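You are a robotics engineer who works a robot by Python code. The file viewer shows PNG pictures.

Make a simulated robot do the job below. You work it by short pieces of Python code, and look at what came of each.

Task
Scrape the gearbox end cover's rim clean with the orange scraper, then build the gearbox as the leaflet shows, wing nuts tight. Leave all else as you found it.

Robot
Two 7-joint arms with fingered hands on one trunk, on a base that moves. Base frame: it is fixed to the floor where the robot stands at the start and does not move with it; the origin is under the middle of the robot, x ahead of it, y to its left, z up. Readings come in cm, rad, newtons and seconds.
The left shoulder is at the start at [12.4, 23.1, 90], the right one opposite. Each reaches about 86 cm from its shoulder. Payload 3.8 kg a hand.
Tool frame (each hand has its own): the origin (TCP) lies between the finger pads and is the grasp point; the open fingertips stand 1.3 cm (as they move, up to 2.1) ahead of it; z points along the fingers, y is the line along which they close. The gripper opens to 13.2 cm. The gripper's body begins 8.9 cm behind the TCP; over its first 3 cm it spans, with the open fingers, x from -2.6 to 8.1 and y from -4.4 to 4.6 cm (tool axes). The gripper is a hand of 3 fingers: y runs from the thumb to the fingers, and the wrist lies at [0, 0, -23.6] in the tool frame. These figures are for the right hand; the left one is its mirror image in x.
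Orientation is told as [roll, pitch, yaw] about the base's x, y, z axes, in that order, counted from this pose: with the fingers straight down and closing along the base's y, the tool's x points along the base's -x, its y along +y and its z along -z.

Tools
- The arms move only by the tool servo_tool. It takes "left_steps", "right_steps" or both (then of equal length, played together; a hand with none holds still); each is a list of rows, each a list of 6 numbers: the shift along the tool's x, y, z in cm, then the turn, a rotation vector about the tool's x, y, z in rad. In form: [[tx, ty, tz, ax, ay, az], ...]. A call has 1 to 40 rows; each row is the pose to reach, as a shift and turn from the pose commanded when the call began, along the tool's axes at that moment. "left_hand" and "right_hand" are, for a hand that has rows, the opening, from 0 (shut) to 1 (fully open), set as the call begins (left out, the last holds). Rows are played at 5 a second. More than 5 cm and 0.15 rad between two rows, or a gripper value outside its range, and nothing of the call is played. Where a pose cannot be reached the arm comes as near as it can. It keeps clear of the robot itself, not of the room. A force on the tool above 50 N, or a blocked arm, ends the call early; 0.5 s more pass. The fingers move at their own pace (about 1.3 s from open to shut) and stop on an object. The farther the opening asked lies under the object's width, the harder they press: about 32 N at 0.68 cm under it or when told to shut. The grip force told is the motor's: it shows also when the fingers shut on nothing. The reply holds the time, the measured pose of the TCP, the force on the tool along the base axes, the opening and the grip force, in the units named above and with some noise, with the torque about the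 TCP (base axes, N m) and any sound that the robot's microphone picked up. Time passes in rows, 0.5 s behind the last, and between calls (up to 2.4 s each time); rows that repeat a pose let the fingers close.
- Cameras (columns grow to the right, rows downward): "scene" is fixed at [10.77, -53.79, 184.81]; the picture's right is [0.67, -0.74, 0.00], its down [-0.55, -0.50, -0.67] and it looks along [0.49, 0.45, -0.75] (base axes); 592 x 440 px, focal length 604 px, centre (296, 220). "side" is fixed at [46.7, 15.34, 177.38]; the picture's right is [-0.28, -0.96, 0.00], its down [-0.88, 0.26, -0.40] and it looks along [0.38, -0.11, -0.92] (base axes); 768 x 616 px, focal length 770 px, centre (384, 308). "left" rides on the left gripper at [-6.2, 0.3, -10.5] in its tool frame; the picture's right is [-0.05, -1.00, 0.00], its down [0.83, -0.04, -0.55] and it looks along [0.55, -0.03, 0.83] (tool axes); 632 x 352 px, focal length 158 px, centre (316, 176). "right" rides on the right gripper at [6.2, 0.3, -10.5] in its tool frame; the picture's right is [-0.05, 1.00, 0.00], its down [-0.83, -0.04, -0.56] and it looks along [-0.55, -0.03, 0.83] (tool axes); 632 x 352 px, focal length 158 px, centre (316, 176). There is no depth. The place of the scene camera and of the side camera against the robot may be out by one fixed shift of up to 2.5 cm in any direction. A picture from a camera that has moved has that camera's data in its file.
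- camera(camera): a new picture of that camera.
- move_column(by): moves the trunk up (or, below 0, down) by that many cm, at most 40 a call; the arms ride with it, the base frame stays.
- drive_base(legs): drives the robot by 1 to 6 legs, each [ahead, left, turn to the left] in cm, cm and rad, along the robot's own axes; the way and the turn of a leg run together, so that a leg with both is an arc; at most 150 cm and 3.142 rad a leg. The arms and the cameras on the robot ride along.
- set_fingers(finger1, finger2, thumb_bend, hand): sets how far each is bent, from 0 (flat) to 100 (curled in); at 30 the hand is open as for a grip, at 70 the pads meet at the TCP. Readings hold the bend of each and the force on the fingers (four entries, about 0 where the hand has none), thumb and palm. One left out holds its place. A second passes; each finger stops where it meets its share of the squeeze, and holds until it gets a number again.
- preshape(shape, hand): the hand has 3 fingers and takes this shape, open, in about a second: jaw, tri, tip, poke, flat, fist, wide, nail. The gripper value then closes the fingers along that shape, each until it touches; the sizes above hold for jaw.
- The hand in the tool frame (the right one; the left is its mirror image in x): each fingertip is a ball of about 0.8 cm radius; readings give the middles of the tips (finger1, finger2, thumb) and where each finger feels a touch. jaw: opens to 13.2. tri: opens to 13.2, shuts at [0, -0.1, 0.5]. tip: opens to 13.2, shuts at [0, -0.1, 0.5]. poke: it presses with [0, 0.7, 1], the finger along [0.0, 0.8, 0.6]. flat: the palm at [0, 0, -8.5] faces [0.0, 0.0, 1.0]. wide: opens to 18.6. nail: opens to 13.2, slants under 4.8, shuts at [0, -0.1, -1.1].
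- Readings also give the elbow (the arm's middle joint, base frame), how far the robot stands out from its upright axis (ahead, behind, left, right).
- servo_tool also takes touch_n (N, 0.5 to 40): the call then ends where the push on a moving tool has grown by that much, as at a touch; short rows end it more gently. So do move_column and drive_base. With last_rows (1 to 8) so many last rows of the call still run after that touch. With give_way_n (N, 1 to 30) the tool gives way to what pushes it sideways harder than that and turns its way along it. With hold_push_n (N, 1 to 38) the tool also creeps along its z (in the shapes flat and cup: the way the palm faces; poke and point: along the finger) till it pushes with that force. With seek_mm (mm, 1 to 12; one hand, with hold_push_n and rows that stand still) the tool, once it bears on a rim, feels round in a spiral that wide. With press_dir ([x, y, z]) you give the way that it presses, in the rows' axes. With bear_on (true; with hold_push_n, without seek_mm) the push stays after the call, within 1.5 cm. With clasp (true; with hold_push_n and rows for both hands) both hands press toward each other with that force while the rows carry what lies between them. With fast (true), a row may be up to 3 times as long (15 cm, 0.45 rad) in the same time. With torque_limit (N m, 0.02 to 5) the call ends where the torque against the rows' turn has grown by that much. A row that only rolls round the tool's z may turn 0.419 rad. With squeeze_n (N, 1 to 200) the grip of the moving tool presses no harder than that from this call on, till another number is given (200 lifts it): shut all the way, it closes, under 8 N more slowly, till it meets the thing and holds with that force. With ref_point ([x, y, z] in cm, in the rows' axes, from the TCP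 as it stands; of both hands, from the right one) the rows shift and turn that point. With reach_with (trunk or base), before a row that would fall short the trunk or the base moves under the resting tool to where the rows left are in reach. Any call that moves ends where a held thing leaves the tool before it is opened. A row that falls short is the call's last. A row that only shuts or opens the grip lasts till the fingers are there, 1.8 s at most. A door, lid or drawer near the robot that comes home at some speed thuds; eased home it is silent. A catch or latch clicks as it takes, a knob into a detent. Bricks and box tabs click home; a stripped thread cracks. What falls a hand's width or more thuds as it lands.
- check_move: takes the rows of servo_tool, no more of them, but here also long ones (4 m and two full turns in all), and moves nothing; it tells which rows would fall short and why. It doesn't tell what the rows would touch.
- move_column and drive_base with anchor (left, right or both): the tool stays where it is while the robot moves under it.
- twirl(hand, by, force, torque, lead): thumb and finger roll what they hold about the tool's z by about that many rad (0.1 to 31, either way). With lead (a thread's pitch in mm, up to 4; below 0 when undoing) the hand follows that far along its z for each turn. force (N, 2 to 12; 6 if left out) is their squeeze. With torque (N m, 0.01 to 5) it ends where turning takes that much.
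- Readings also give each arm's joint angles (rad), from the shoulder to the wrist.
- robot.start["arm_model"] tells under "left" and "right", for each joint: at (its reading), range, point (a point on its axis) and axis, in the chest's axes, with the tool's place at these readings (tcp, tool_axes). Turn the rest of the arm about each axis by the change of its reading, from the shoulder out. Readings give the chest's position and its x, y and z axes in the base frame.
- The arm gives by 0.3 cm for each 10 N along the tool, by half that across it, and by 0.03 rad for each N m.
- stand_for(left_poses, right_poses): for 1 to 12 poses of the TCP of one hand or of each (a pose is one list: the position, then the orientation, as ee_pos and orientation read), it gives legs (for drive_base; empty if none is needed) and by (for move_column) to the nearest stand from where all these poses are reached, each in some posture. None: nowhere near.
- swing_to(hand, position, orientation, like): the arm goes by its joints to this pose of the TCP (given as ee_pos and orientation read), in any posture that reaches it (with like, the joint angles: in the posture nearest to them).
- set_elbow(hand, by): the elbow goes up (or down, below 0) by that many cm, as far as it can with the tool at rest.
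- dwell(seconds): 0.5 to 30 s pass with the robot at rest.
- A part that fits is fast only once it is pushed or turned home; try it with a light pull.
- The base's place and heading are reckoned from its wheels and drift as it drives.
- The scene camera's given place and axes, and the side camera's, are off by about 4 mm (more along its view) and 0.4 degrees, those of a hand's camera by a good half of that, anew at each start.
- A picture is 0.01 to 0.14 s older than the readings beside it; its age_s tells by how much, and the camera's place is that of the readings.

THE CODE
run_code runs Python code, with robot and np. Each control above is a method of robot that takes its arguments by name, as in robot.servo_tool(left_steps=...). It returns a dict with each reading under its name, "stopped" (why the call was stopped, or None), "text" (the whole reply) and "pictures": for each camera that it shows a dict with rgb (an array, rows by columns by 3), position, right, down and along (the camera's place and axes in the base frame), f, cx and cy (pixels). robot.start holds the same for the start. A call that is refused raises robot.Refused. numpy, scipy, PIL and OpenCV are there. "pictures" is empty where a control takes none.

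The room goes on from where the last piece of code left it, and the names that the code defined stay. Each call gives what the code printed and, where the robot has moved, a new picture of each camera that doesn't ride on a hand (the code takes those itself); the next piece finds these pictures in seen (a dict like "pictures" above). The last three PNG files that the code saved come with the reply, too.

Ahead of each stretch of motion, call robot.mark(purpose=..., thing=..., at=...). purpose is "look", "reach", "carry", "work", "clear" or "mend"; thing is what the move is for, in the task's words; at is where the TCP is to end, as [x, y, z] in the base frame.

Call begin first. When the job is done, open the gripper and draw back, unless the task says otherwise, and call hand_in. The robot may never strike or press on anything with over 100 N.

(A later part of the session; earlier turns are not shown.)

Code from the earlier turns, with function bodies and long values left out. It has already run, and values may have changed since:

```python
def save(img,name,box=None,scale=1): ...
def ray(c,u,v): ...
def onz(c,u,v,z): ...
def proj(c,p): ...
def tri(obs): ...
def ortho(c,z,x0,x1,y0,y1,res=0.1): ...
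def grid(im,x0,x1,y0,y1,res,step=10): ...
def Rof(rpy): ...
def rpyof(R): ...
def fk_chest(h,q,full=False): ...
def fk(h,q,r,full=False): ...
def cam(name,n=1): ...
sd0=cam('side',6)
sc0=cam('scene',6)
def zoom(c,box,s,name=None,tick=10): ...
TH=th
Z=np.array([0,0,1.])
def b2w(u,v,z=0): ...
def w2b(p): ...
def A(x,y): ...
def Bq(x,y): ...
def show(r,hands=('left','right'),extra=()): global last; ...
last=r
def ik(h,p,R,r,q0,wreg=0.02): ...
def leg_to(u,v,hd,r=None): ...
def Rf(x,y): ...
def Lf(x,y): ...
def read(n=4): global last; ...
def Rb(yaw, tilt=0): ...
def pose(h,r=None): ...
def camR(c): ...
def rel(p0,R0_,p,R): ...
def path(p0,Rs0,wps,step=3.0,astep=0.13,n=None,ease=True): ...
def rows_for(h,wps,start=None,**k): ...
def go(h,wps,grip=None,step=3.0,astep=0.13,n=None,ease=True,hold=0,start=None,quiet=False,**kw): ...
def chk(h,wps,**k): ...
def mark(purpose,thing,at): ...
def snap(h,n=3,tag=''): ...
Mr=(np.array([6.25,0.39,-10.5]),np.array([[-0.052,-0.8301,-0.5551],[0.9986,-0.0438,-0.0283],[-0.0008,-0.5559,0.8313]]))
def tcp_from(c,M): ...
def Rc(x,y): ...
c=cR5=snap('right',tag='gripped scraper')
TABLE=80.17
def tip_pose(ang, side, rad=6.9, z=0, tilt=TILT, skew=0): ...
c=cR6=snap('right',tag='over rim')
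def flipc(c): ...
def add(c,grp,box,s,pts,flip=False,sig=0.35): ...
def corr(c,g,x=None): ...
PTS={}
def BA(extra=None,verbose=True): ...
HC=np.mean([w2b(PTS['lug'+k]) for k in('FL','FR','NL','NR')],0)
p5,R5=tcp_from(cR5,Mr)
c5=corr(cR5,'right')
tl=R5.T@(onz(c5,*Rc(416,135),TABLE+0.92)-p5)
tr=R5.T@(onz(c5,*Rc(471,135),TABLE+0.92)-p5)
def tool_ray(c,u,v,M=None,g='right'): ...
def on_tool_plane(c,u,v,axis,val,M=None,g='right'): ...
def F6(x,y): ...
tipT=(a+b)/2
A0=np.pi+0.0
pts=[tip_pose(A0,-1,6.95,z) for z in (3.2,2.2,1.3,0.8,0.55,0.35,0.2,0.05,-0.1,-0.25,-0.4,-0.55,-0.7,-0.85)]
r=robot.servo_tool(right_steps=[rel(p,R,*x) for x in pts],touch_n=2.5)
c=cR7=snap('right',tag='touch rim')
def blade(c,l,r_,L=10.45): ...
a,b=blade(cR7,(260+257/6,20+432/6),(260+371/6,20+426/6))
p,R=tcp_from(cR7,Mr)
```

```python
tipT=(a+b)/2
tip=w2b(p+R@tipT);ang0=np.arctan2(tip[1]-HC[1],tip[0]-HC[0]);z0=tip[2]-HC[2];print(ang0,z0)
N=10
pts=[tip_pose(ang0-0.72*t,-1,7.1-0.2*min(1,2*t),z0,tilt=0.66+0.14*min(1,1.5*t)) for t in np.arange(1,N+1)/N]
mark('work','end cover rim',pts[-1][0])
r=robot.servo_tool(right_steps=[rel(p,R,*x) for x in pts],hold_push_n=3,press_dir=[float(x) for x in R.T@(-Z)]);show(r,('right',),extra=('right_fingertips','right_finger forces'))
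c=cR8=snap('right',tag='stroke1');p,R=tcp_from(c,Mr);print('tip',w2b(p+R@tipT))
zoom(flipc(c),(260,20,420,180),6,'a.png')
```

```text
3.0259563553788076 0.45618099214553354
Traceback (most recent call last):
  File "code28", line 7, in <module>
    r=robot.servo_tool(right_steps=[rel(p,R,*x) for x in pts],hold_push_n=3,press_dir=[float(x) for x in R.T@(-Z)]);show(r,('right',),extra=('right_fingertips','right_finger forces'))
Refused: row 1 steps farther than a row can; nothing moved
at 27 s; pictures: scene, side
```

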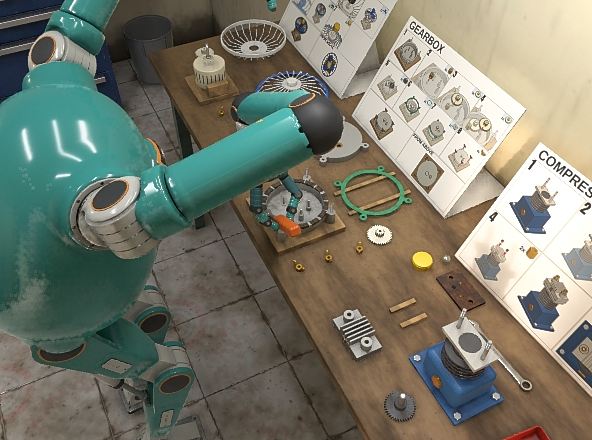

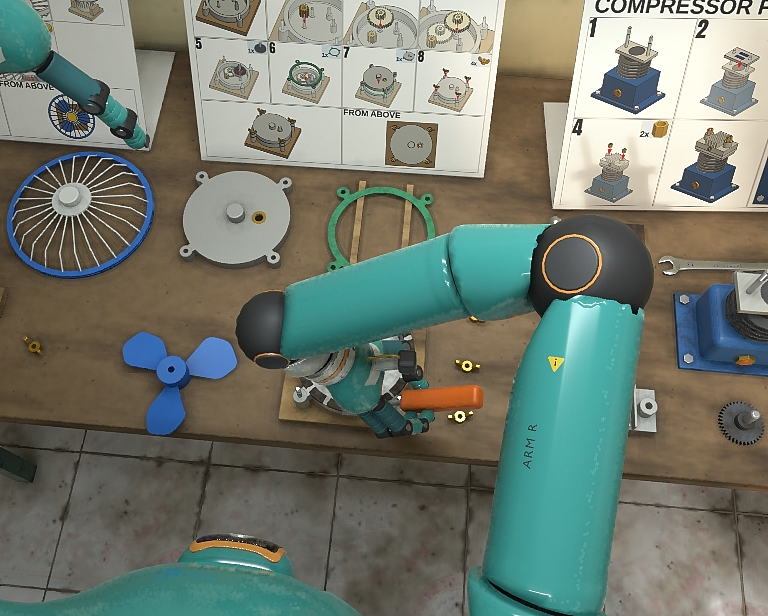

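```python
sk0=-(np.pi-ang0)   # hand still heads as at the near point
pts=[tip_pose(ang0-0.72*t,-1,7.1-0.2*min(1,2*t),z0,tilt=0.66+0.14*min(1,1.5*t),skew=-sk0*max(0,1-1.5*t)) for t in np.arange(1,N+1)/N]
rows=[rel(p,R,*x) for x in pts];print(np.array(rows)[:3])
r=robot.servo_tool(right_steps=rows,hold_push_n=3,press_dir=[float(x) for x in R.T@(-Z)]);show(r,('right',),extra=('right_fingertips','right_finger forces'))
c=cR8=snap('right',tag='stroke1');p,R=tcp_from(c,Mr);print('tip',w2b(p+R@tipT))
zoom(flipc(c),(260,20,420,180),6,'a.png')
```

```text
[[-0.4   0.62 -0.58 -0.05  0.02  0.07]
 [-0.85  1.22 -1.16 -0.11  0.05  0.14]
 [-1.35  1.75 -1.77 -0.17  0.07  0.21]]
t 29.0 stopped: None
right pos [71.6  14.05 90.94] rpy [-0.005  0.79   0.357] F [0.1, 0.4, 1.2] T [0.07, -0.2, 0.02] open 2.15 grip 32.4 q [ 2.15  0.54 -1.81  1.6   2.3  -1.75 -0.96]
  | right_finger forces: [13.9, 18.1, 0.0, 0.1, 31.8, 0.0]
  | right_fingertips: [[1.25, 1.79, 0.53], [-1.16, 1.65, 0.41], [-0.02, -1.79, 0.27]]
  | right joints allow a turn about the tool's z of: [4.363, -2.094]
tip [67.88 44.25 84.55]
at 29 s; pictures: scene, side, a.png
```

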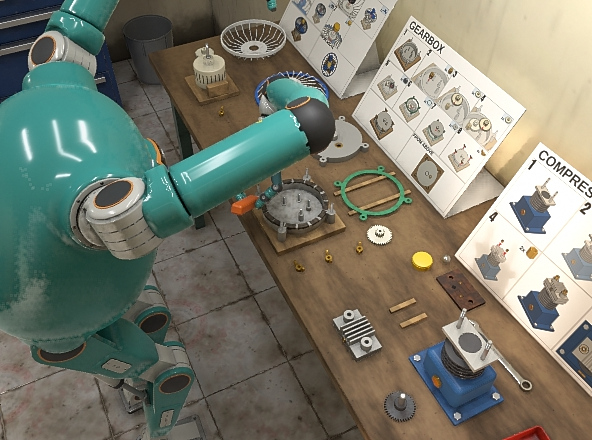

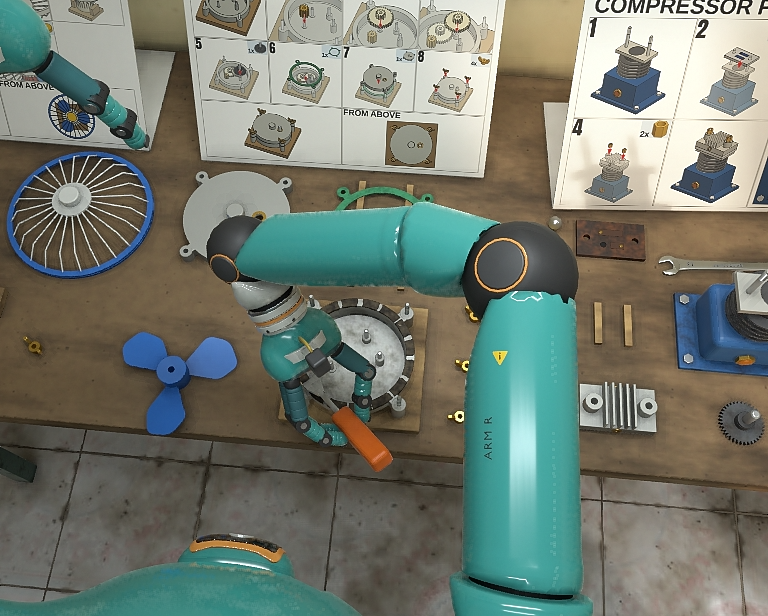

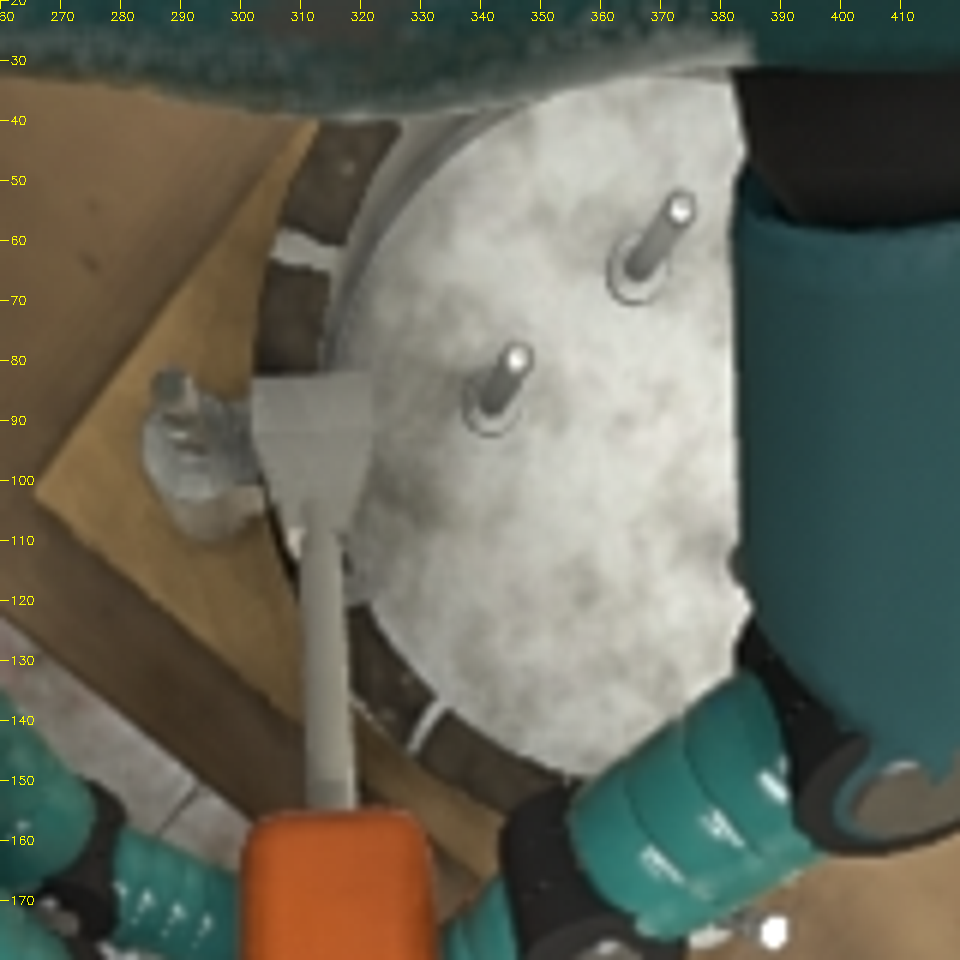

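```python
s1=cam('side',4);s2=cam('scene',4)
im1=zoom(s1,(275,285,435,440),5);im0=zoom(sd0,(275,285,435,440),5);save(np.hstack([im0,im1]),'a.png')
im1=zoom(s2,(230,165,350,265),7);im0=zoom(sc0,(230,165,350,265),7);save(np.hstack([im0,im1]),'b.png')
zoom(flipc(cR8),(280,60,360,170),10,'c.png')
print(last['text'].split('right_ee_pos')[1])
a,b=blade(cR8,(260+251/6,20+379/6),(260+370/6,20+371/6));print(a,b)
p,R=tcp_from(cR8,Mr);print(w2b(p+R@a),w2b(p+R@b))
```

```text
: [71.6, 14.05, 90.94]
right_orientation: [-0.005, 0.79, 0.357]
right_contact_force: [0.1, 0.4, 1.2]
right_torque: [0.07, -0.2, 0.02]
right_opening: 2.15
right_finger_force: 32.4
right_shape: jaw
right_bend: [64.0, 65.0, 64.0]
right_finger forces: [13.9, 18.1, 0.0, 0.1, 31.8, 0.0]
right_fingertips: [[1.25, 1.79, 0.53], [-1.16, 1.65, 0.41], [-0.02, -1.79, 0.27]]
right_touch: [[1.22, 1.29, 0.49], [-1.15, 1.37, 0.41], [0.0, -1.24, 0.44]]
right_joint angles: [2.15, 0.538, -1.812, 1.602, 2.304, -1.751, -0.962]
right_elbow: [71.25, -1.57, 120.3]
right joints allow a turn about the tool's z of: [4.363, -2.094]
trunk travel left (down, up): [-41.9, 6.3]
robot x, y, heading: [43.37, 33.45, -0.368]
stands out: [56.3, 28.0, 43.5, 30.8]
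chest position: [45.7, 32.81, 112.18]
chest axes: [[0.8705, -0.3366, -0.3592], [0.3606, 0.9327, 0.0], [0.335, -0.1295, 0.9333]]
[-10.14   0.96  -2.13] [-10.11  -1.01  -2.22]
[67.59 45.39 85.35] [68.94 43.95 85.44]
at 29 s; pictures: a.png, b.png, c.png
```

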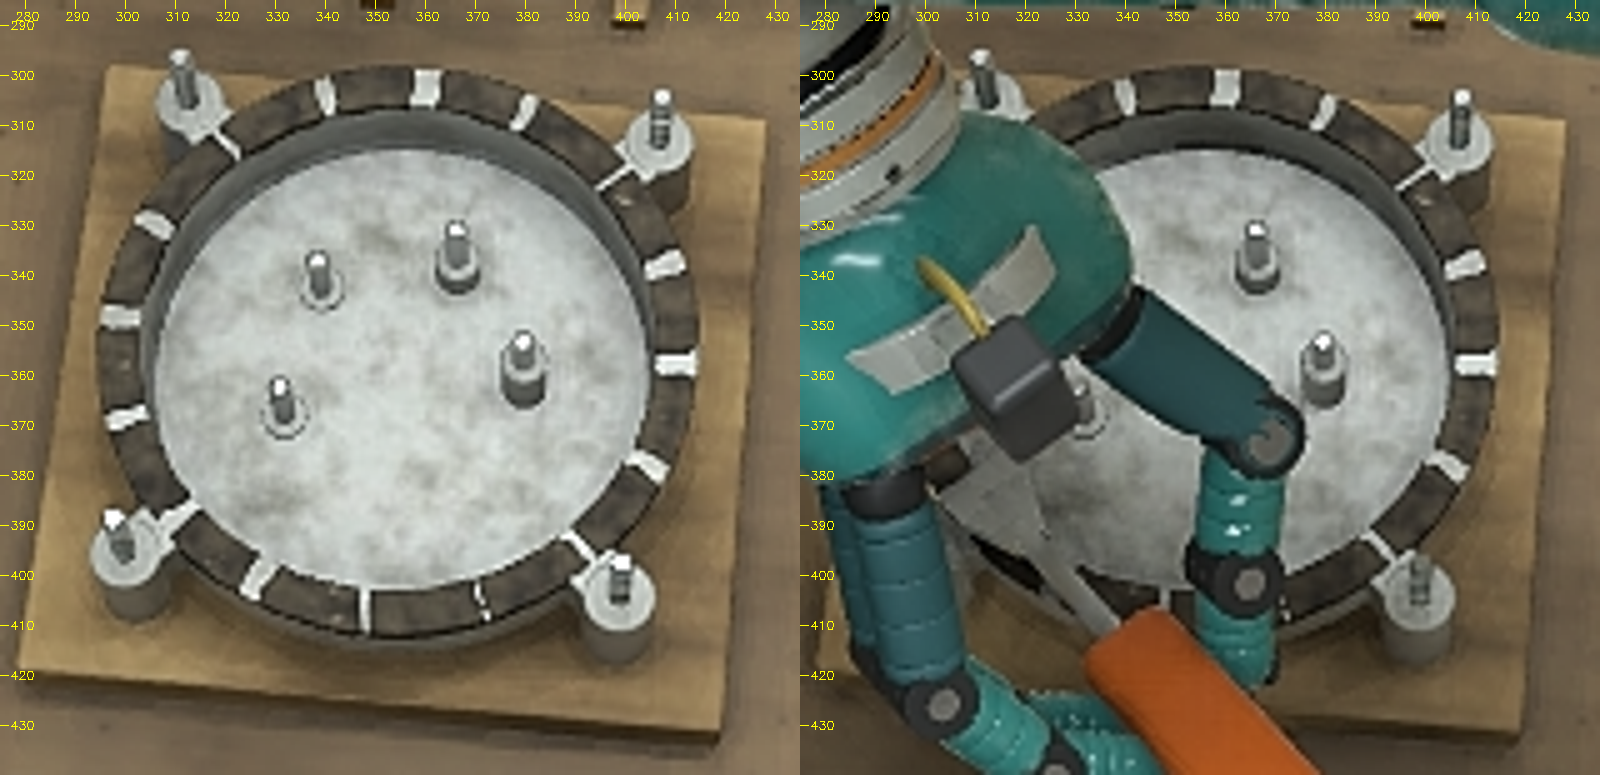

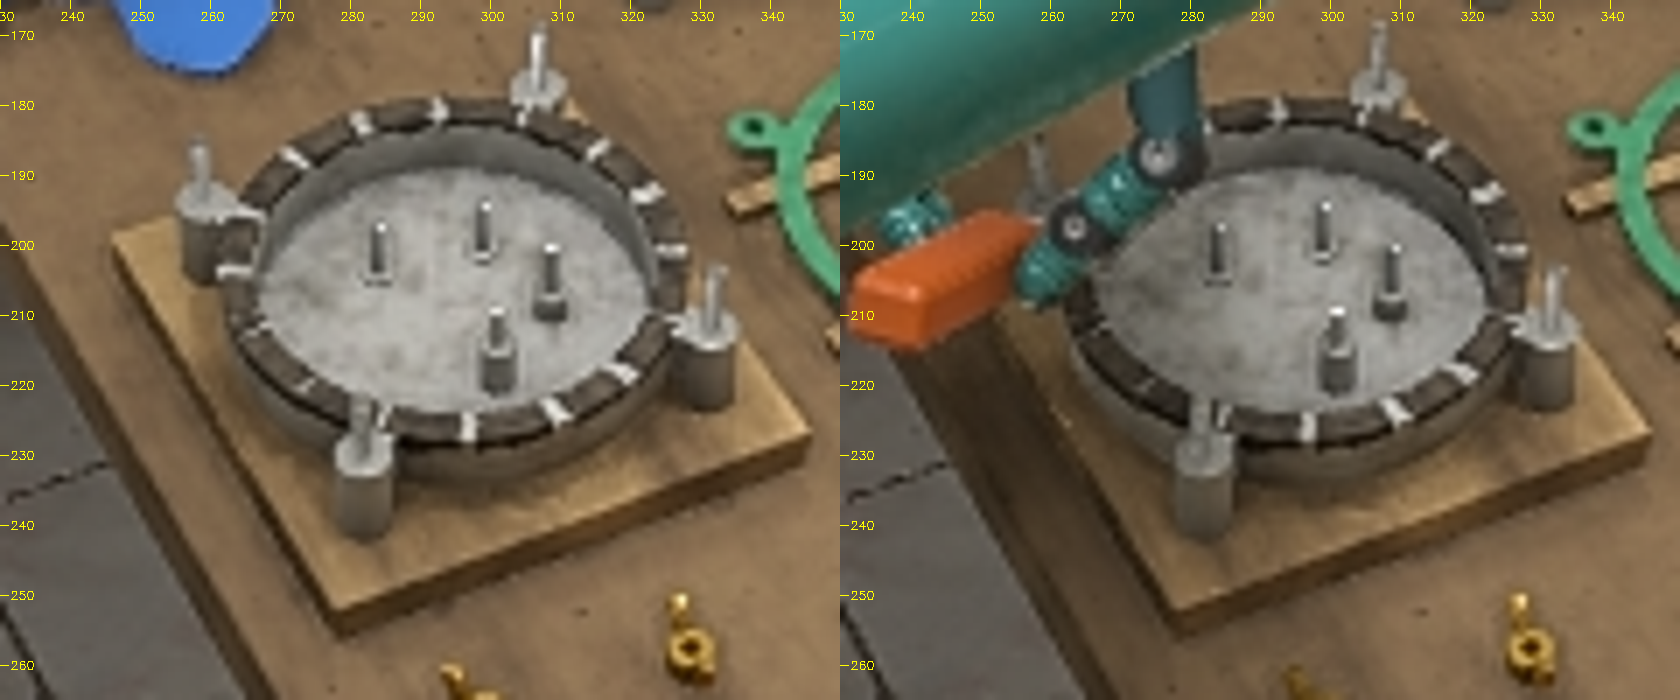

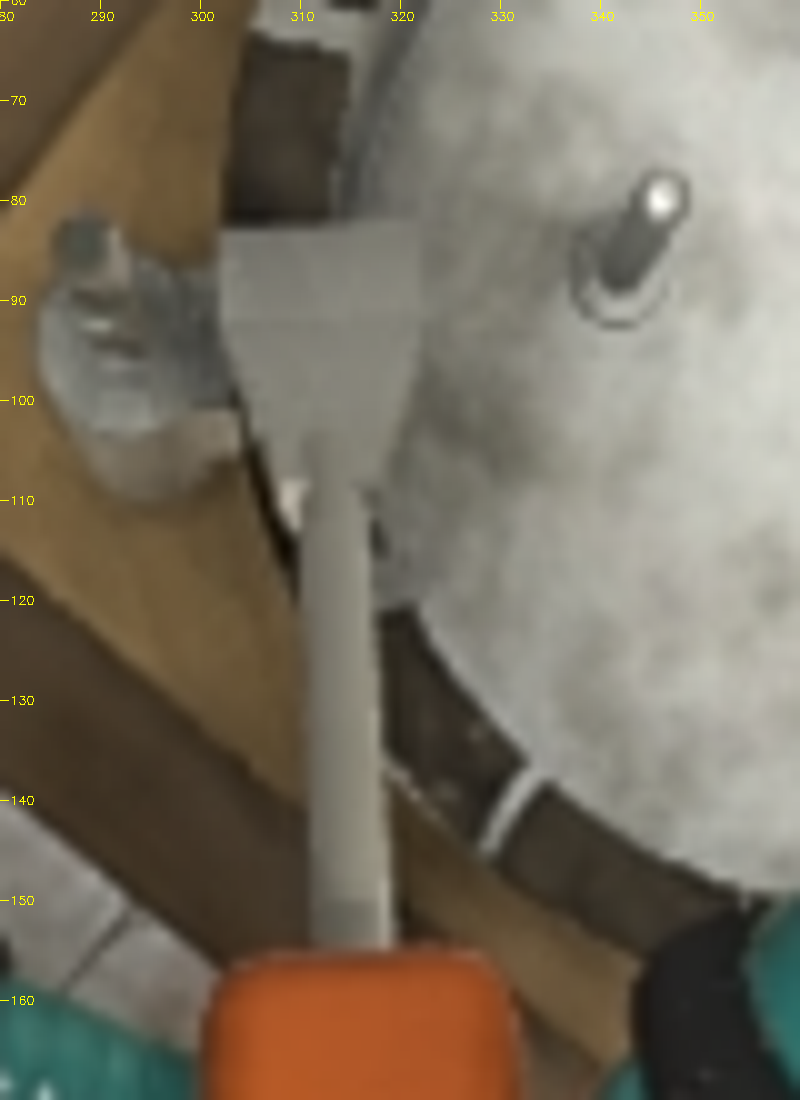

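```python
tipT=(a+b)/2
yaw=np.radians(13)
Rp=Rb(yaw,0.23);Pp=b2w(74.7,15.9,TABLE+1.48)
tip=p+R@tipT
R1=Rb(np.radians(38),0.72);R2=Rb(np.radians(20),0.38)
wps=[(p+Z*4.2,R),(b2w(65,30,95.5),R1),(b2w(72.5,18.5,89),R2),(Pp+Z*2.2,Rp),(Pp+Z*0.6,Rp)]
pp=path(p,R,wps,step=2.6)
for x,y in pp: print(w2b(x),w2b(x+y@tipT),w2b(x+y@np.array([7.8,0,2.0])))
mark('mend','orange scraper',Pp)
r=go('right',wps,step=2.6,start=(p,R))
c=snap('right',1,tag='pre down');p,R=tcp_from(c,Mr);print(w2b(p),rpyof(R),w2b(Pp))
zoom(flipc(c),(200,20,440,340),3,'a.png')
```

```text
[61.78 38.93 92.21] [68.27 44.67 86.53] [56.63 34.33 96.35]
[61.78 38.93 94.42] [68.27 44.67 88.74] [56.63 34.33 98.57]
[61.83 38.78 95.32] [68.38 44.51 89.7 ] [56.63 34.2  99.42]
[62.42 37.12 95.41] [69.13 42.81 89.95] [57.08 32.58 99.38]
[63.4  34.35 95.47] [70.29 39.99 90.17] [57.94 29.85 99.31]
[64.47 31.41 95.5 ] [71.52 36.99 90.36] [58.88 26.96 99.21]
[65.37 29.1  95.45] [72.73 34.56 90.62] [59.55 24.76 98.93]
[66.43 27.01 95.01] [74.27 32.21 90.67] [60.25 22.88 98.09]
[67.67 24.98 94.17] [75.96 29.89 90.35] [61.15 21.09 96.85]
[69.   23.06 93.04] [77.69 27.65 89.75] [62.18 19.44 95.3 ]
[70.33 21.29 91.71] [79.38 25.51 88.95] [63.24 17.95 93.54]
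[71.57 19.7  90.27] [80.93 23.54 88.05] [64.24 16.68 91.68]
[72.62 18.34 88.82] [82.26 21.76 87.15] [65.1  15.65 89.8 ]
[73.74 16.99 87.01] [83.6  19.96 85.94] [66.05 14.65 87.52]
[74.59 16.02 84.83] [84.63 18.54 84.37] [66.78 14.05 84.87]
[74.7  15.9  83.12] [84.8  18.21 82.92] [66.86 14.09 82.95]
[74.7  15.9  82.25] [84.8  18.21 82.06] [66.86 14.09 82.08]
t 32.8 stopped: None
right pos [ 75.27 -12.2   82.3 ] rpy [-0.01   0.239 -0.143] F [-0.9, 0.2, -1.8] T [0.04, -0.02, 0.02] open 2.15 grip 32.1 q [ 1.94  1.26 -1.9   1.68  1.88 -1.28 -1.1 ]
  | right_bend: [64.0, 65.0, 64.0]
  | right_finger forces: [15.1, 16.1, 0.1, 0.1, 31.3, 0.1]
  | right_fingertips: [[1.25, 1.79, 0.53], [-1.16, 1.65, 0.41], [-0.02, -1.79, 0.27]]
  | right joints allow a turn about the tool's z of: [4.189, -1.92]
  bench [74.62 15.71 82.3 ] rows 17
[74.5  15.57 82.29] [-0.01  0.24 -0.14] [74.7  15.9  81.65]
at 33 s; pictures: scene, side, a.png
```

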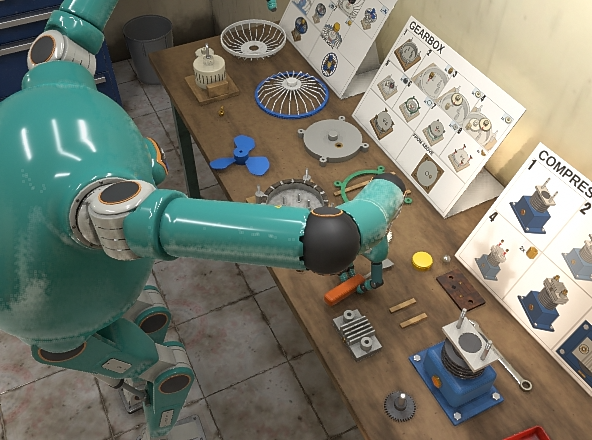

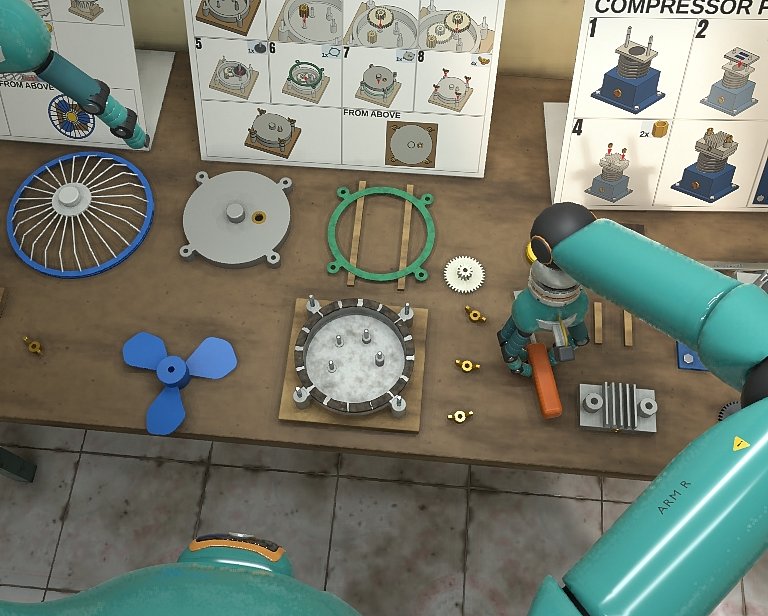

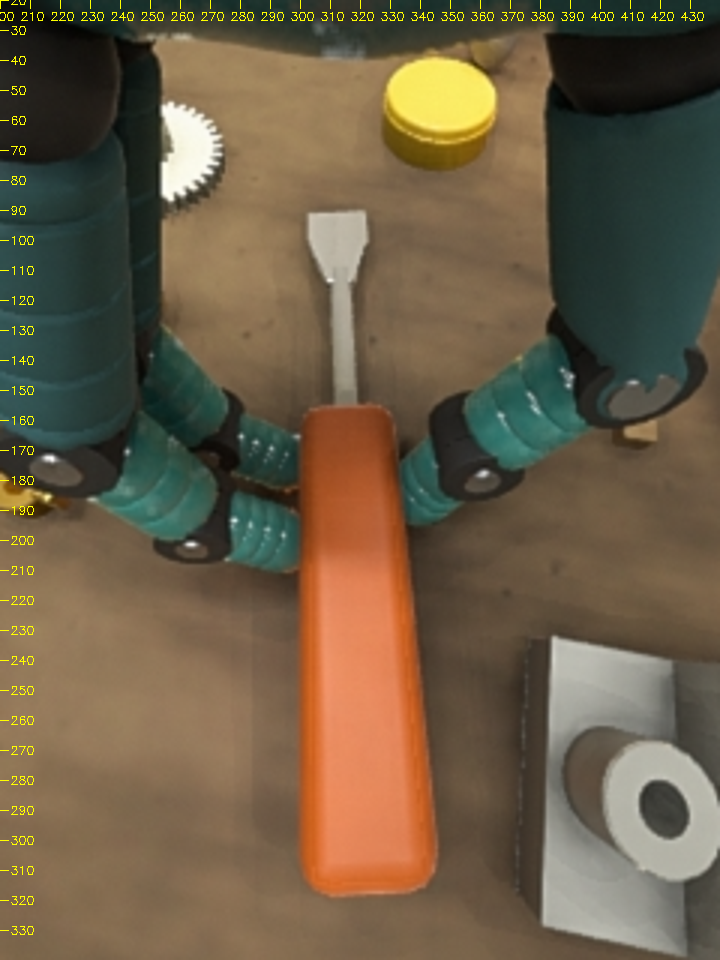

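```python
yaw=rpyof(R)[2]-TH
base=p.copy();base[2]=0
def hp(t,clear=0.05):
    Rr=Rb(yaw,t);mid=base+Z*(TABLE+0.8+clear+1.2*abs(np.sin(t)))
    return mid-Rr@np.array([0,0,0.5]),Rr
pa=hp(0.13,0.0)
mark('mend','orange scraper',pa[0])
r=go('right',[pa],n=3,ease=False,start=(p,R))
ALPHA=0.42
pts=[pa]+[hp(t,0.12) for t in (0.06,-0.06,-0.19,-0.32,-0.39)]+[hp(-ALPHA,0.06)]
r=robot.servo_tool(right_steps=[rel(*pa,*x) for x in pts],right_hand=0.27);show(r,('right',),extra=('right_fingertips','right_finger forces'))
c=cR9=snap('right',2,tag='regrip');p,R=tcp_from(c,Mr);print(w2b(p),rpyof(R),w2b(pts[-1][0]))
zoom(flipc(c),(200,60,440,352),3,'a.png')
```

```text
t 33.8 stopped: None
right pos [ 75.31 -12.18  81.47] rpy [ 0.002  0.13  -0.142] F [0.3, -0.1, -0.8] T [-0.03, 0.0, 0.0] open 2.15 grip 31.6 q [ 1.93  1.33 -1.9   1.78  1.79 -1.16 -1.05]
  | right_bend: [64.0, 65.0, 64.0]
  | right_finger forces: [15.0, 16.3, 0.0, 0.0, 31.2, 0.1]
  | right_fingertips: [[1.25, 1.79, 0.53], [-1.16, 1.65, 0.41], [-0.02, -1.79, 0.27]]
  | right joints allow a turn about the tool's z of: [4.189, -1.92]
  bench [74.65 15.74 81.47] rows 3
t 36.5 stopped: None
right pos [ 75.07 -12.16  82.05] rpy [ 0.01  -0.422 -0.145] F [-0.6, 0.1, 2.0] T [0.05, 0.01, 0.01] open 3.51 grip 0.0 q [ 1.85  1.64 -1.94  2.23  1.03 -0.72 -0.55]
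  | right_finger forces: [2.0, 0.0, 0.0, 0.0, 0.1, 0.0]
  | right_fingertips: [[1.16, 2.48, 0.46], [-1.18, 2.62, 0.52], [0.03, -2.71, 0.43]]
  | right joints allow a turn about the tool's z of: [3.665, -2.618]
[74.37 15.71 81.92] [ 0.01 -0.42 -0.14] [74.3  15.53 81.98]
at 36 s; pictures: scene, side, a.png
```

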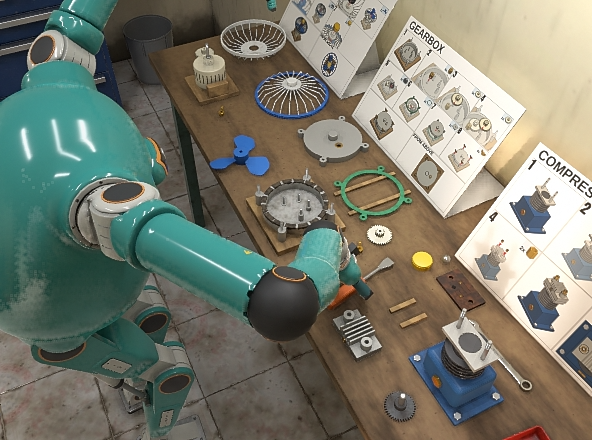

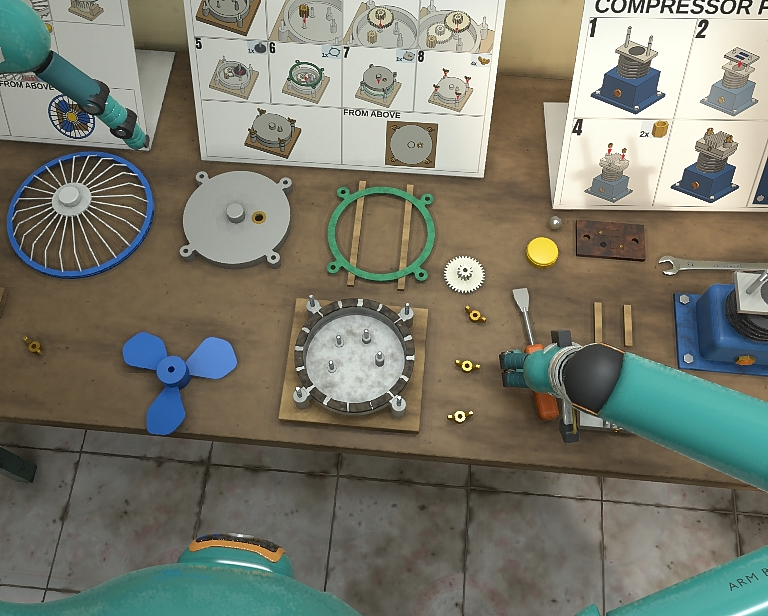

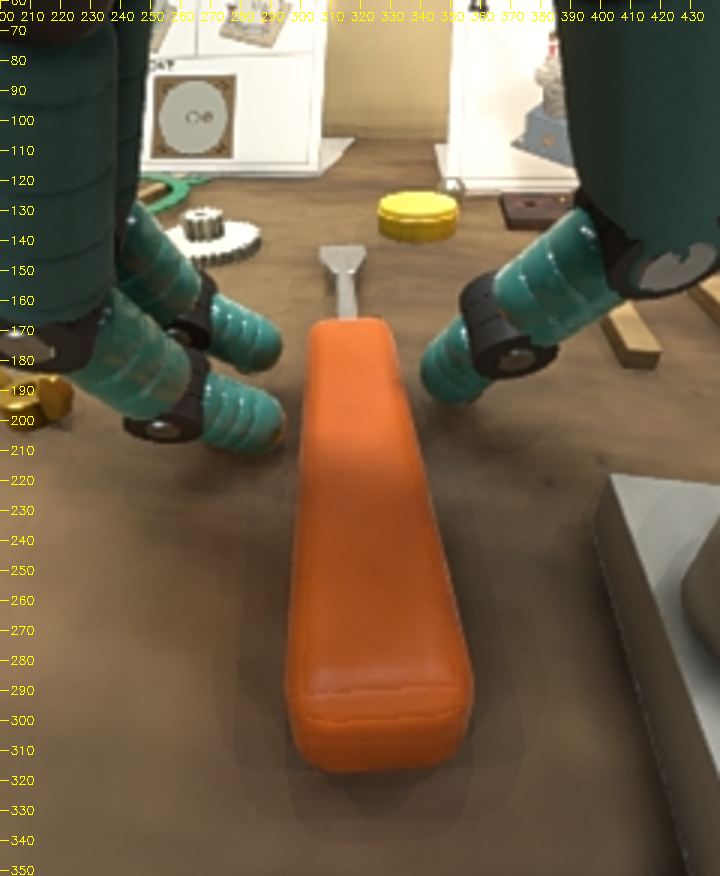

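```python
mark('mend','orange scraper',p)
up=[float(x) for x in np.r_[R.T@(Z*0.15),0,0,0]]
r=robot.servo_tool(right_steps=[[0]*6]*3+[up]*2,right_hand=0.0);show(r,('right',),extra=('right_fingertips','right_finger forces','touch'))
c=cR10=snap('right',2,tag='regripped');p,R=tcp_from(c,Mr);print(w2b(p),rpyof(R))
zoom(flipc(c),(260,120,380,240),7,'a.png')
```

```text
t 38.0 stopped: None
right pos [ 75.07 -12.15  82.  ] rpy [ 0.008 -0.421 -0.145] F [0.0, 0.3, -0.8] T [-0.01, 0.02, 0.0] open 2.21 grip 22.6 q [ 1.85  1.64 -1.94  2.23  1.03 -0.73 -0.55]
  | right_finger forces: [11.7, 11.5, 0.0, 0.0, 22.6, 0.0]
  | right_fingertips: [[1.16, 1.8, 0.46], [-1.23, 1.74, 0.52], [0.05, -1.78, 0.31]]
  | right_touch: [[1.2, 1.29, 0.51], [-1.15, 1.23, 0.53], [-0.01, -1.2, 0.23]]
  | right joints allow a turn about the tool's z of: [3.665, -2.618]
[74.29 15.73 81.88] [ 0.01 -0.42 -0.15]
at 38 s; pictures: scene, side, a.png
```

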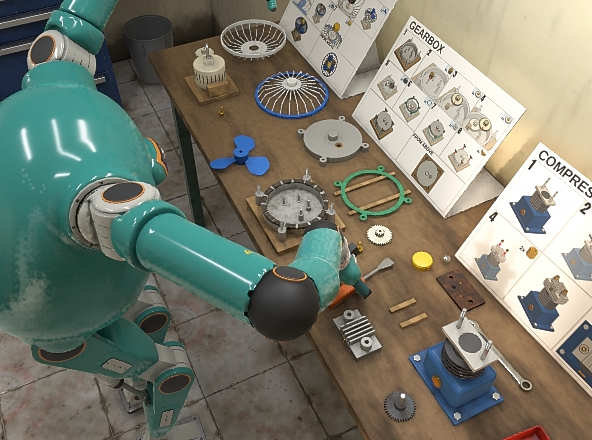

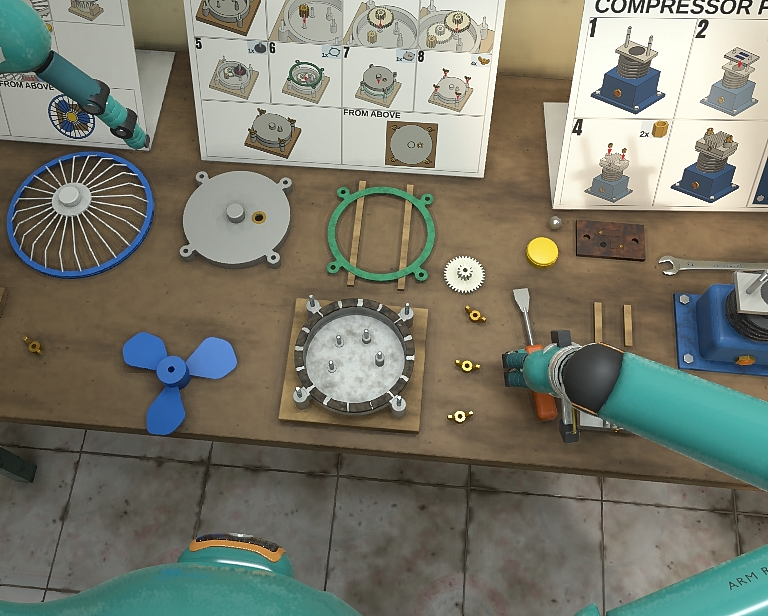

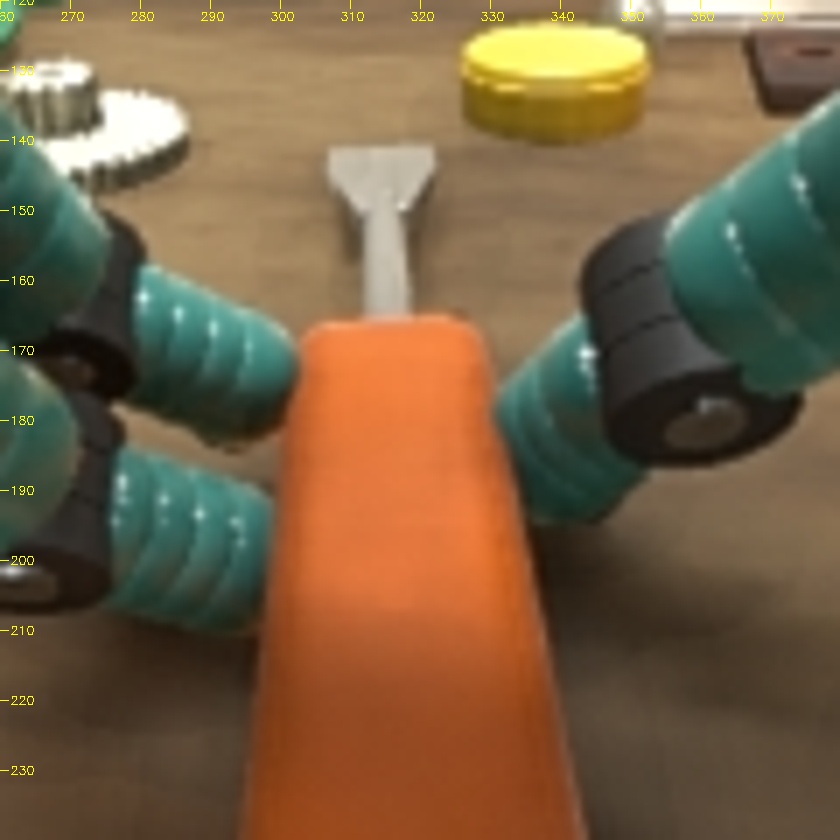

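```python
def blade(c,l,r_,L=10.5):
    out=[]
    for (u,v) in (l,r_):
        o,d=tool_ray(c,632-u,352-v)
        ts=np.linspace(14,30,3201);q=o+ts[:,None]*d;k=np.argmin(np.abs(np.hypot(q[:,0],q[:,2]-0.4)-L)+(q[:,0]>0)*9);out.append(q[k])
    return out
a,b=blade(cR10,(260+326/7,120+148/7),(260+436/7,120+146/7));print(a,b,w2b(p+R@a),w2b(p+R@b))
tipT=(a+b)/2
TILT=0.62
def tip_pose(ang,side,rad=7.0,z=0,tilt=None,skew=0):
    tip=b2w(HC[0]+rad*np.cos(ang),HC[1]+rad*np.sin(ang),HC[2]+z)
    R=Rb(ang+side*np.pi/2-side*skew,TILT if tilt is None else tilt)
    return tip-R@tipT,R
A0=np.pi+0.08
pe,Re=tip_pose(A0,-1,z=2.0)
Rm=Rb(np.radians(55),0.15);Rn=Rb(np.radians(86),0.52)
wps=[(p+Z*6,Rb(np.radians(17),-0.36)),(b2w(78,28,91)-Rm@tipT,Rm),(b2w(67,37.5,89.3)-Rn@tipT,Rn),(pe,Re)]
for x,y in path(p,R,wps,step=2.8): print(w2b(x),w2b(x+y@tipT))
mark('carry','orange scraper',pe)
r=go('right',wps,step=2.8,start=(p,R));print(r.get('right_touch'))
c=cR11=snap('right',tag='over rim 2');p,R=tcp_from(c,Mr);print(w2b(p),rpyof(R),w2b(pe),rpyof(Re))
zoom(flipc(c),(270,70,410,200),7,'a.png')
```

```text
[-9.44  0.85  5.  ] [-9.42 -1.27  5.04] [84.48 18.96 81.14] [84.96 16.89 81.09]
[74.29 15.73 82.96] [84.69 18.04 82.09]
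[74.29 15.73 85.2 ] [84.61 18.28 84.12]
[74.29 15.73 87.71] [84.49 18.61 86.36]
[74.27 15.89 89.72] [84.05 19.63 87.61]
[74.19 16.38 91.66] [83.39 20.95 88.73]
[74.04 17.14 93.45] [82.53 22.44 89.72]
[73.82 18.11 95.01] [81.49 24.02 90.49]
[73.54 19.22 96.25] [80.27 25.62 90.98]
[73.17 20.4  97.1 ] [78.88 27.16 91.11]
[72.65 21.66 97.51] [77.37 28.6  90.88]
[71.56 23.5  97.8 ] [75.38 30.41 90.59]
[70.05 25.78 98.04] [72.98 32.52 90.28]
[68.45 28.21 98.22] [70.49 34.65 89.94]
[67.07 30.5  98.32] [68.24 36.52 89.57]
[66.18 32.36 98.2 ] [66.6  37.84 89.03]
[65.71 33.5  97.08] [65.71 38.5  87.63]
[65.51 33.99 96.46] [65.34 38.75 86.89]
t 41.8 stopped: None
right pos [73.35  8.   96.52] rpy [-0.005  0.621  1.28 ] F [0.0, 0.3, -1.0] T [0.0, -0.03, -0.01] open 2.17 grip 32.3 q [ 2.37  0.7  -1.77  2.04  1.92 -1.72 -1.55]
  | right_bend: [64.0, 64.0, 64.0]
  | right_finger forces: [13.8, 14.4, 0.0, 0.0, 28.3, 0.1]
  | right_fingertips: [[1.16, 1.8, 0.46], [-1.23, 1.74, 0.52], [0.0, -1.71, 0.32]]
  | right joints allow a turn about the tool's z of: [4.887, -1.396]
  bench [65.55 33.87 96.52] rows 17
[[1.21, 1.28, 0.36], [-1.11, 1.31, 0.49], [0.04, -1.16, 0.3]]
[65.47 33.9  96.51] [-0.01  0.62  1.28] [65.51 33.99 96.46] [0.   0.62 1.28]
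at 42 s; pictures: scene, side, a.png
```

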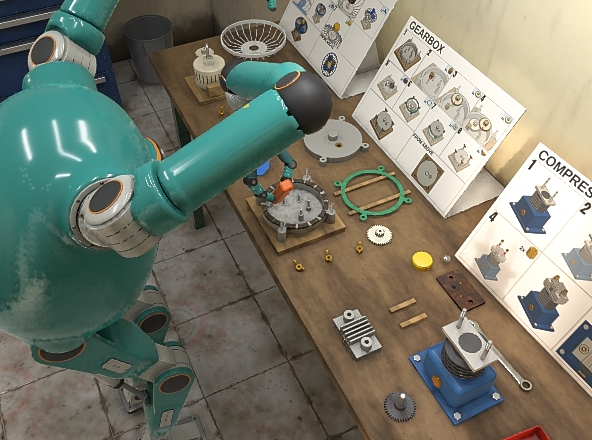

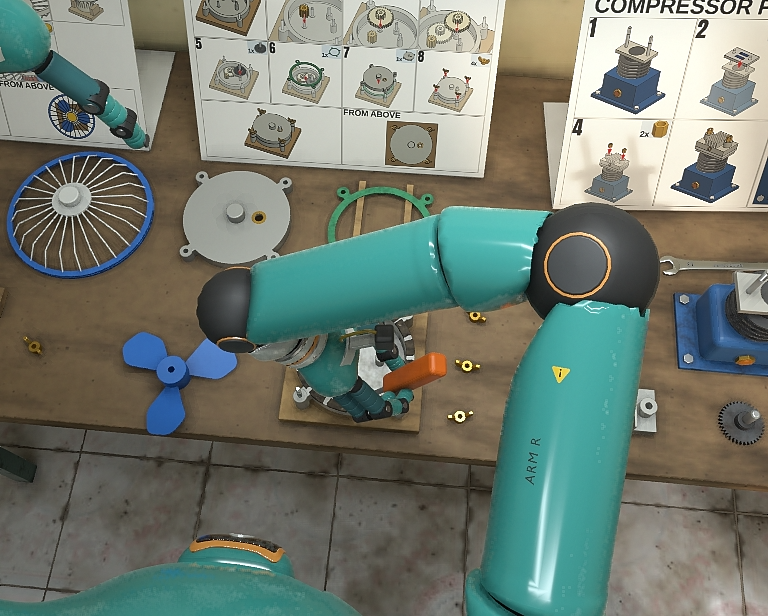

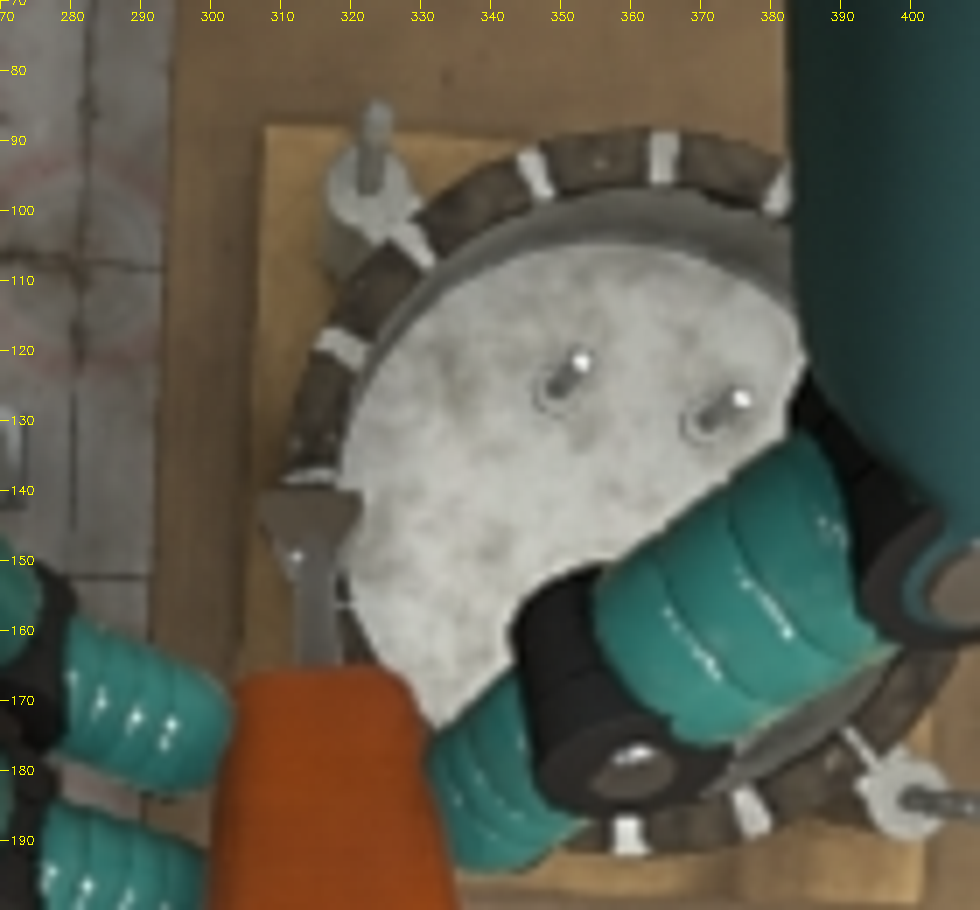

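```python
a,b=blade(cR11,(270+258/7,70+488/7),(270+362/7,70+489/7));print(a,b,w2b(p+R@a),w2b(p+R@b))
tipT=(a+b)/2
pts=[tip_pose(A0,-1,7.0,z) for z in (1.4,0.8,0.5,0.3,0.1,-0.1,-0.3)]
mark('reach','end cover rim',pts[-1][0])
r=robot.servo_tool(right_steps=[rel(p,R,*x) for x in pts],touch_n=2.0);show(r,('right',))
c=snap('right',1,tag='touch rim 2');p,R=tcp_from(c,Mr);tip=w2b(p+R@tipT);print('tip',tip)
i0=zoom(flipc(c),(280,90,380,190),6)
def stroke(a0,a1,side,p,R,force,tilt=None,rad=7.0,da=0.075,lead=2,dz=0):
    tip=w2b(p+R@tipT);z0=tip[2]-HC[2]
    N=int(np.ceil(abs(a1-a0)/da))
    ts=np.r_[np.arange(1,lead+1)*0.3,0.3*lead+np.arange(1,N+1)];ts=ts/ts[-1]
    pts=[tip_pose(a0+(a1-a0)*t,side,rad,z0+dz*min(1,(i+1)/3),tilt=tilt) for i,t in enumerate(ts)]
    mark('work','end cover rim',pts[-1][0])
    r=robot.servo_tool(right_steps=[rel(p,R,*x) for x in pts],hold_push_n=force,press_dir=[float(x) for x in R.T@(-Z)])
    show(r,('right',),extra=('right_fingertips','right_finger forces'))
    c=snap('right',2,tag='stroke');p,R=tcp_from(c,Mr);print('tip (unloaded model)',w2b(p+R@tipT))
    return c,p,R
c,p,R=stroke(A0,A0-1.05,-1,p,R,5)
cR12=c
save(np.hstack([i0,zoom(flipc(c),(280,90,380,190),6)]),'a.png')
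```

```text
[-9.52  0.8   4.83] [-9.48 -1.19  4.91] [64.32 38.74 87.03] [66.31 38.82 86.99]
t 43.7 stopped: stopped in row 6 (right hand): the force on the tool changed by as much as was asked; the commanded pose now lies on the row's line, as far along as the tool got
right pos [73.36  8.13 94.6 ] rpy [-0.004  0.618  1.277] F [0.0, 0.4, -0.6] T [0.1, -0.05, 0.04] open 2.21 grip 31.7 q [ 2.34  0.69 -1.79  2.03  1.88 -1.7  -1.54]
  | right joints allow a turn about the tool's z of: [4.887, -1.396]
  | stopped in row 6 (right hand): the force on the tool changed by as much as was asked; the commanded pose now lies on the row's line, as far along as the tool got
tip [65.54 38.84 84.97]
t 47.3 stopped: None
right pos [75.08 16.55 94.46] rpy [0.    0.622 0.231] F [-0.2, -0.2, -0.1] T [0.0, -0.09, 0.0] open 2.21 grip 32.2 q [ 2.23  0.58 -1.76  1.56  2.34 -1.68 -0.89]
  | right_finger forces: [14.0, 16.4, 0.0, 0.1, 30.5, 0.1]
  | right_fingertips: [[1.16, 1.8, 0.46], [-1.18, 1.77, 0.42], [0.06, -1.84, 0.29]]
  | right joints allow a turn about the tool's z of: [4.363, -2.269]
tip (unloaded model) [68.2  44.99 85.05]
at 47 s; pictures: scene, side, a.png
```

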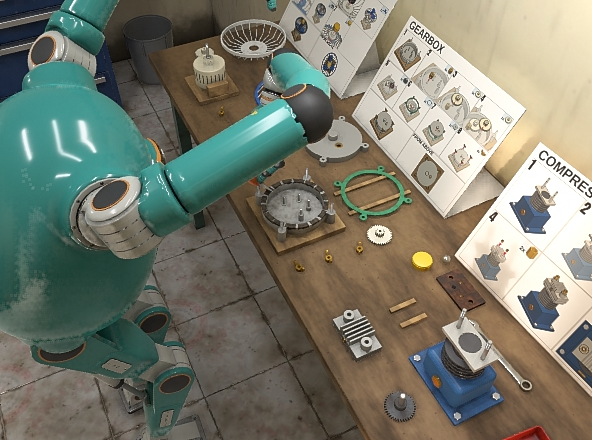

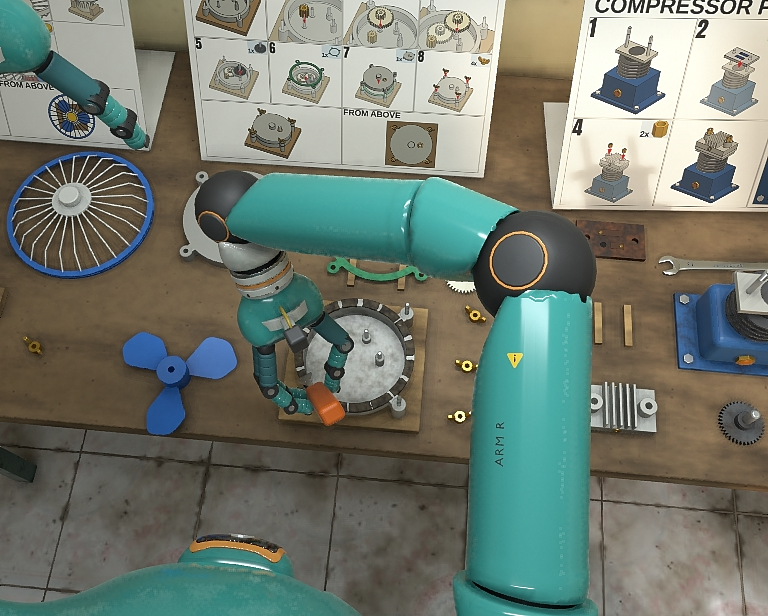

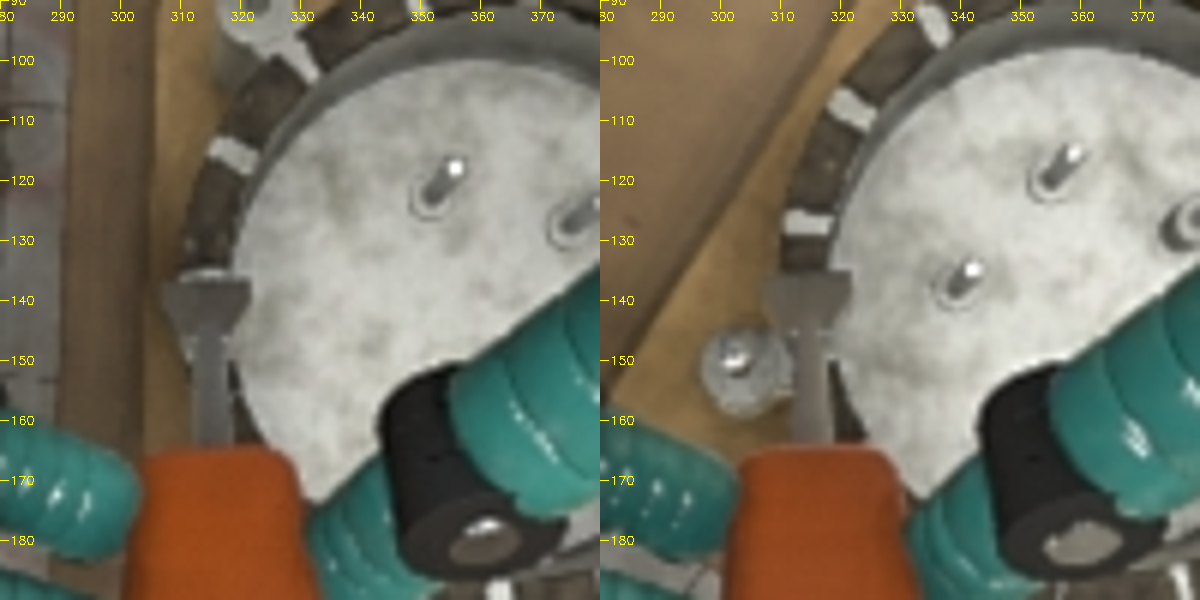

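```python
print(last['text'].split('right_ee_pos')[1])
s1=cam('side',4);s2=cam('scene',4)
im1=zoom(s1,(285,350,385,430),8);im0=zoom(sd0,(285,350,385,430),8);save(np.hstack([im0,im1]),'a.png')
im1=zoom(s2,(245,175,305,240),12);im0=zoom(sc0,(245,175,305,240),12);save(np.hstack([im0,im1]),'b.png')
zoom(flipc(cR12),(280,110,380,220),9,'c.png')
```

```text
: [75.08, 16.55, 94.46]
right_orientation: [0.0, 0.622, 0.231]
right_contact_force: [-0.2, -0.2, -0.1]
right_torque: [0.0, -0.09, 0.0]
right_opening: 2.21
right_finger_force: 32.2
right_shape: jaw
right_bend: [64.0, 64.0, 64.0]
right_finger forces: [14.0, 16.4, 0.0, 0.1, 30.5, 0.1]
right_fingertips: [[1.16, 1.8, 0.46], [-1.18, 1.77, 0.42], [0.06, -1.84, 0.29]]
right_touch: [[1.2, 1.23, 0.41], [-1.07, 1.36, 0.4], [0.01, -1.21, 0.31]]
right_joint angles: [2.234, 0.576, -1.759, 1.564, 2.342, -1.682, -0.888]
right_elbow: [70.54, -1.79, 123.52]
right joints allow a turn about the tool's z of: [4.363, -2.269]
trunk travel left (down, up): [-41.9, 6.2]
robot x, y, heading: [43.36, 33.45, -0.368]
stands out: [56.3, 28.0, 43.4, 31.0]
chest position: [45.73, 32.8, 112.18]
chest axes: [[0.8707, -0.3366, -0.3585], [0.3606, 0.9327, 0.0001], [0.3343, -0.1294, 0.9335]]
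at 47 s; pictures: a.png, b.png, c.png
```

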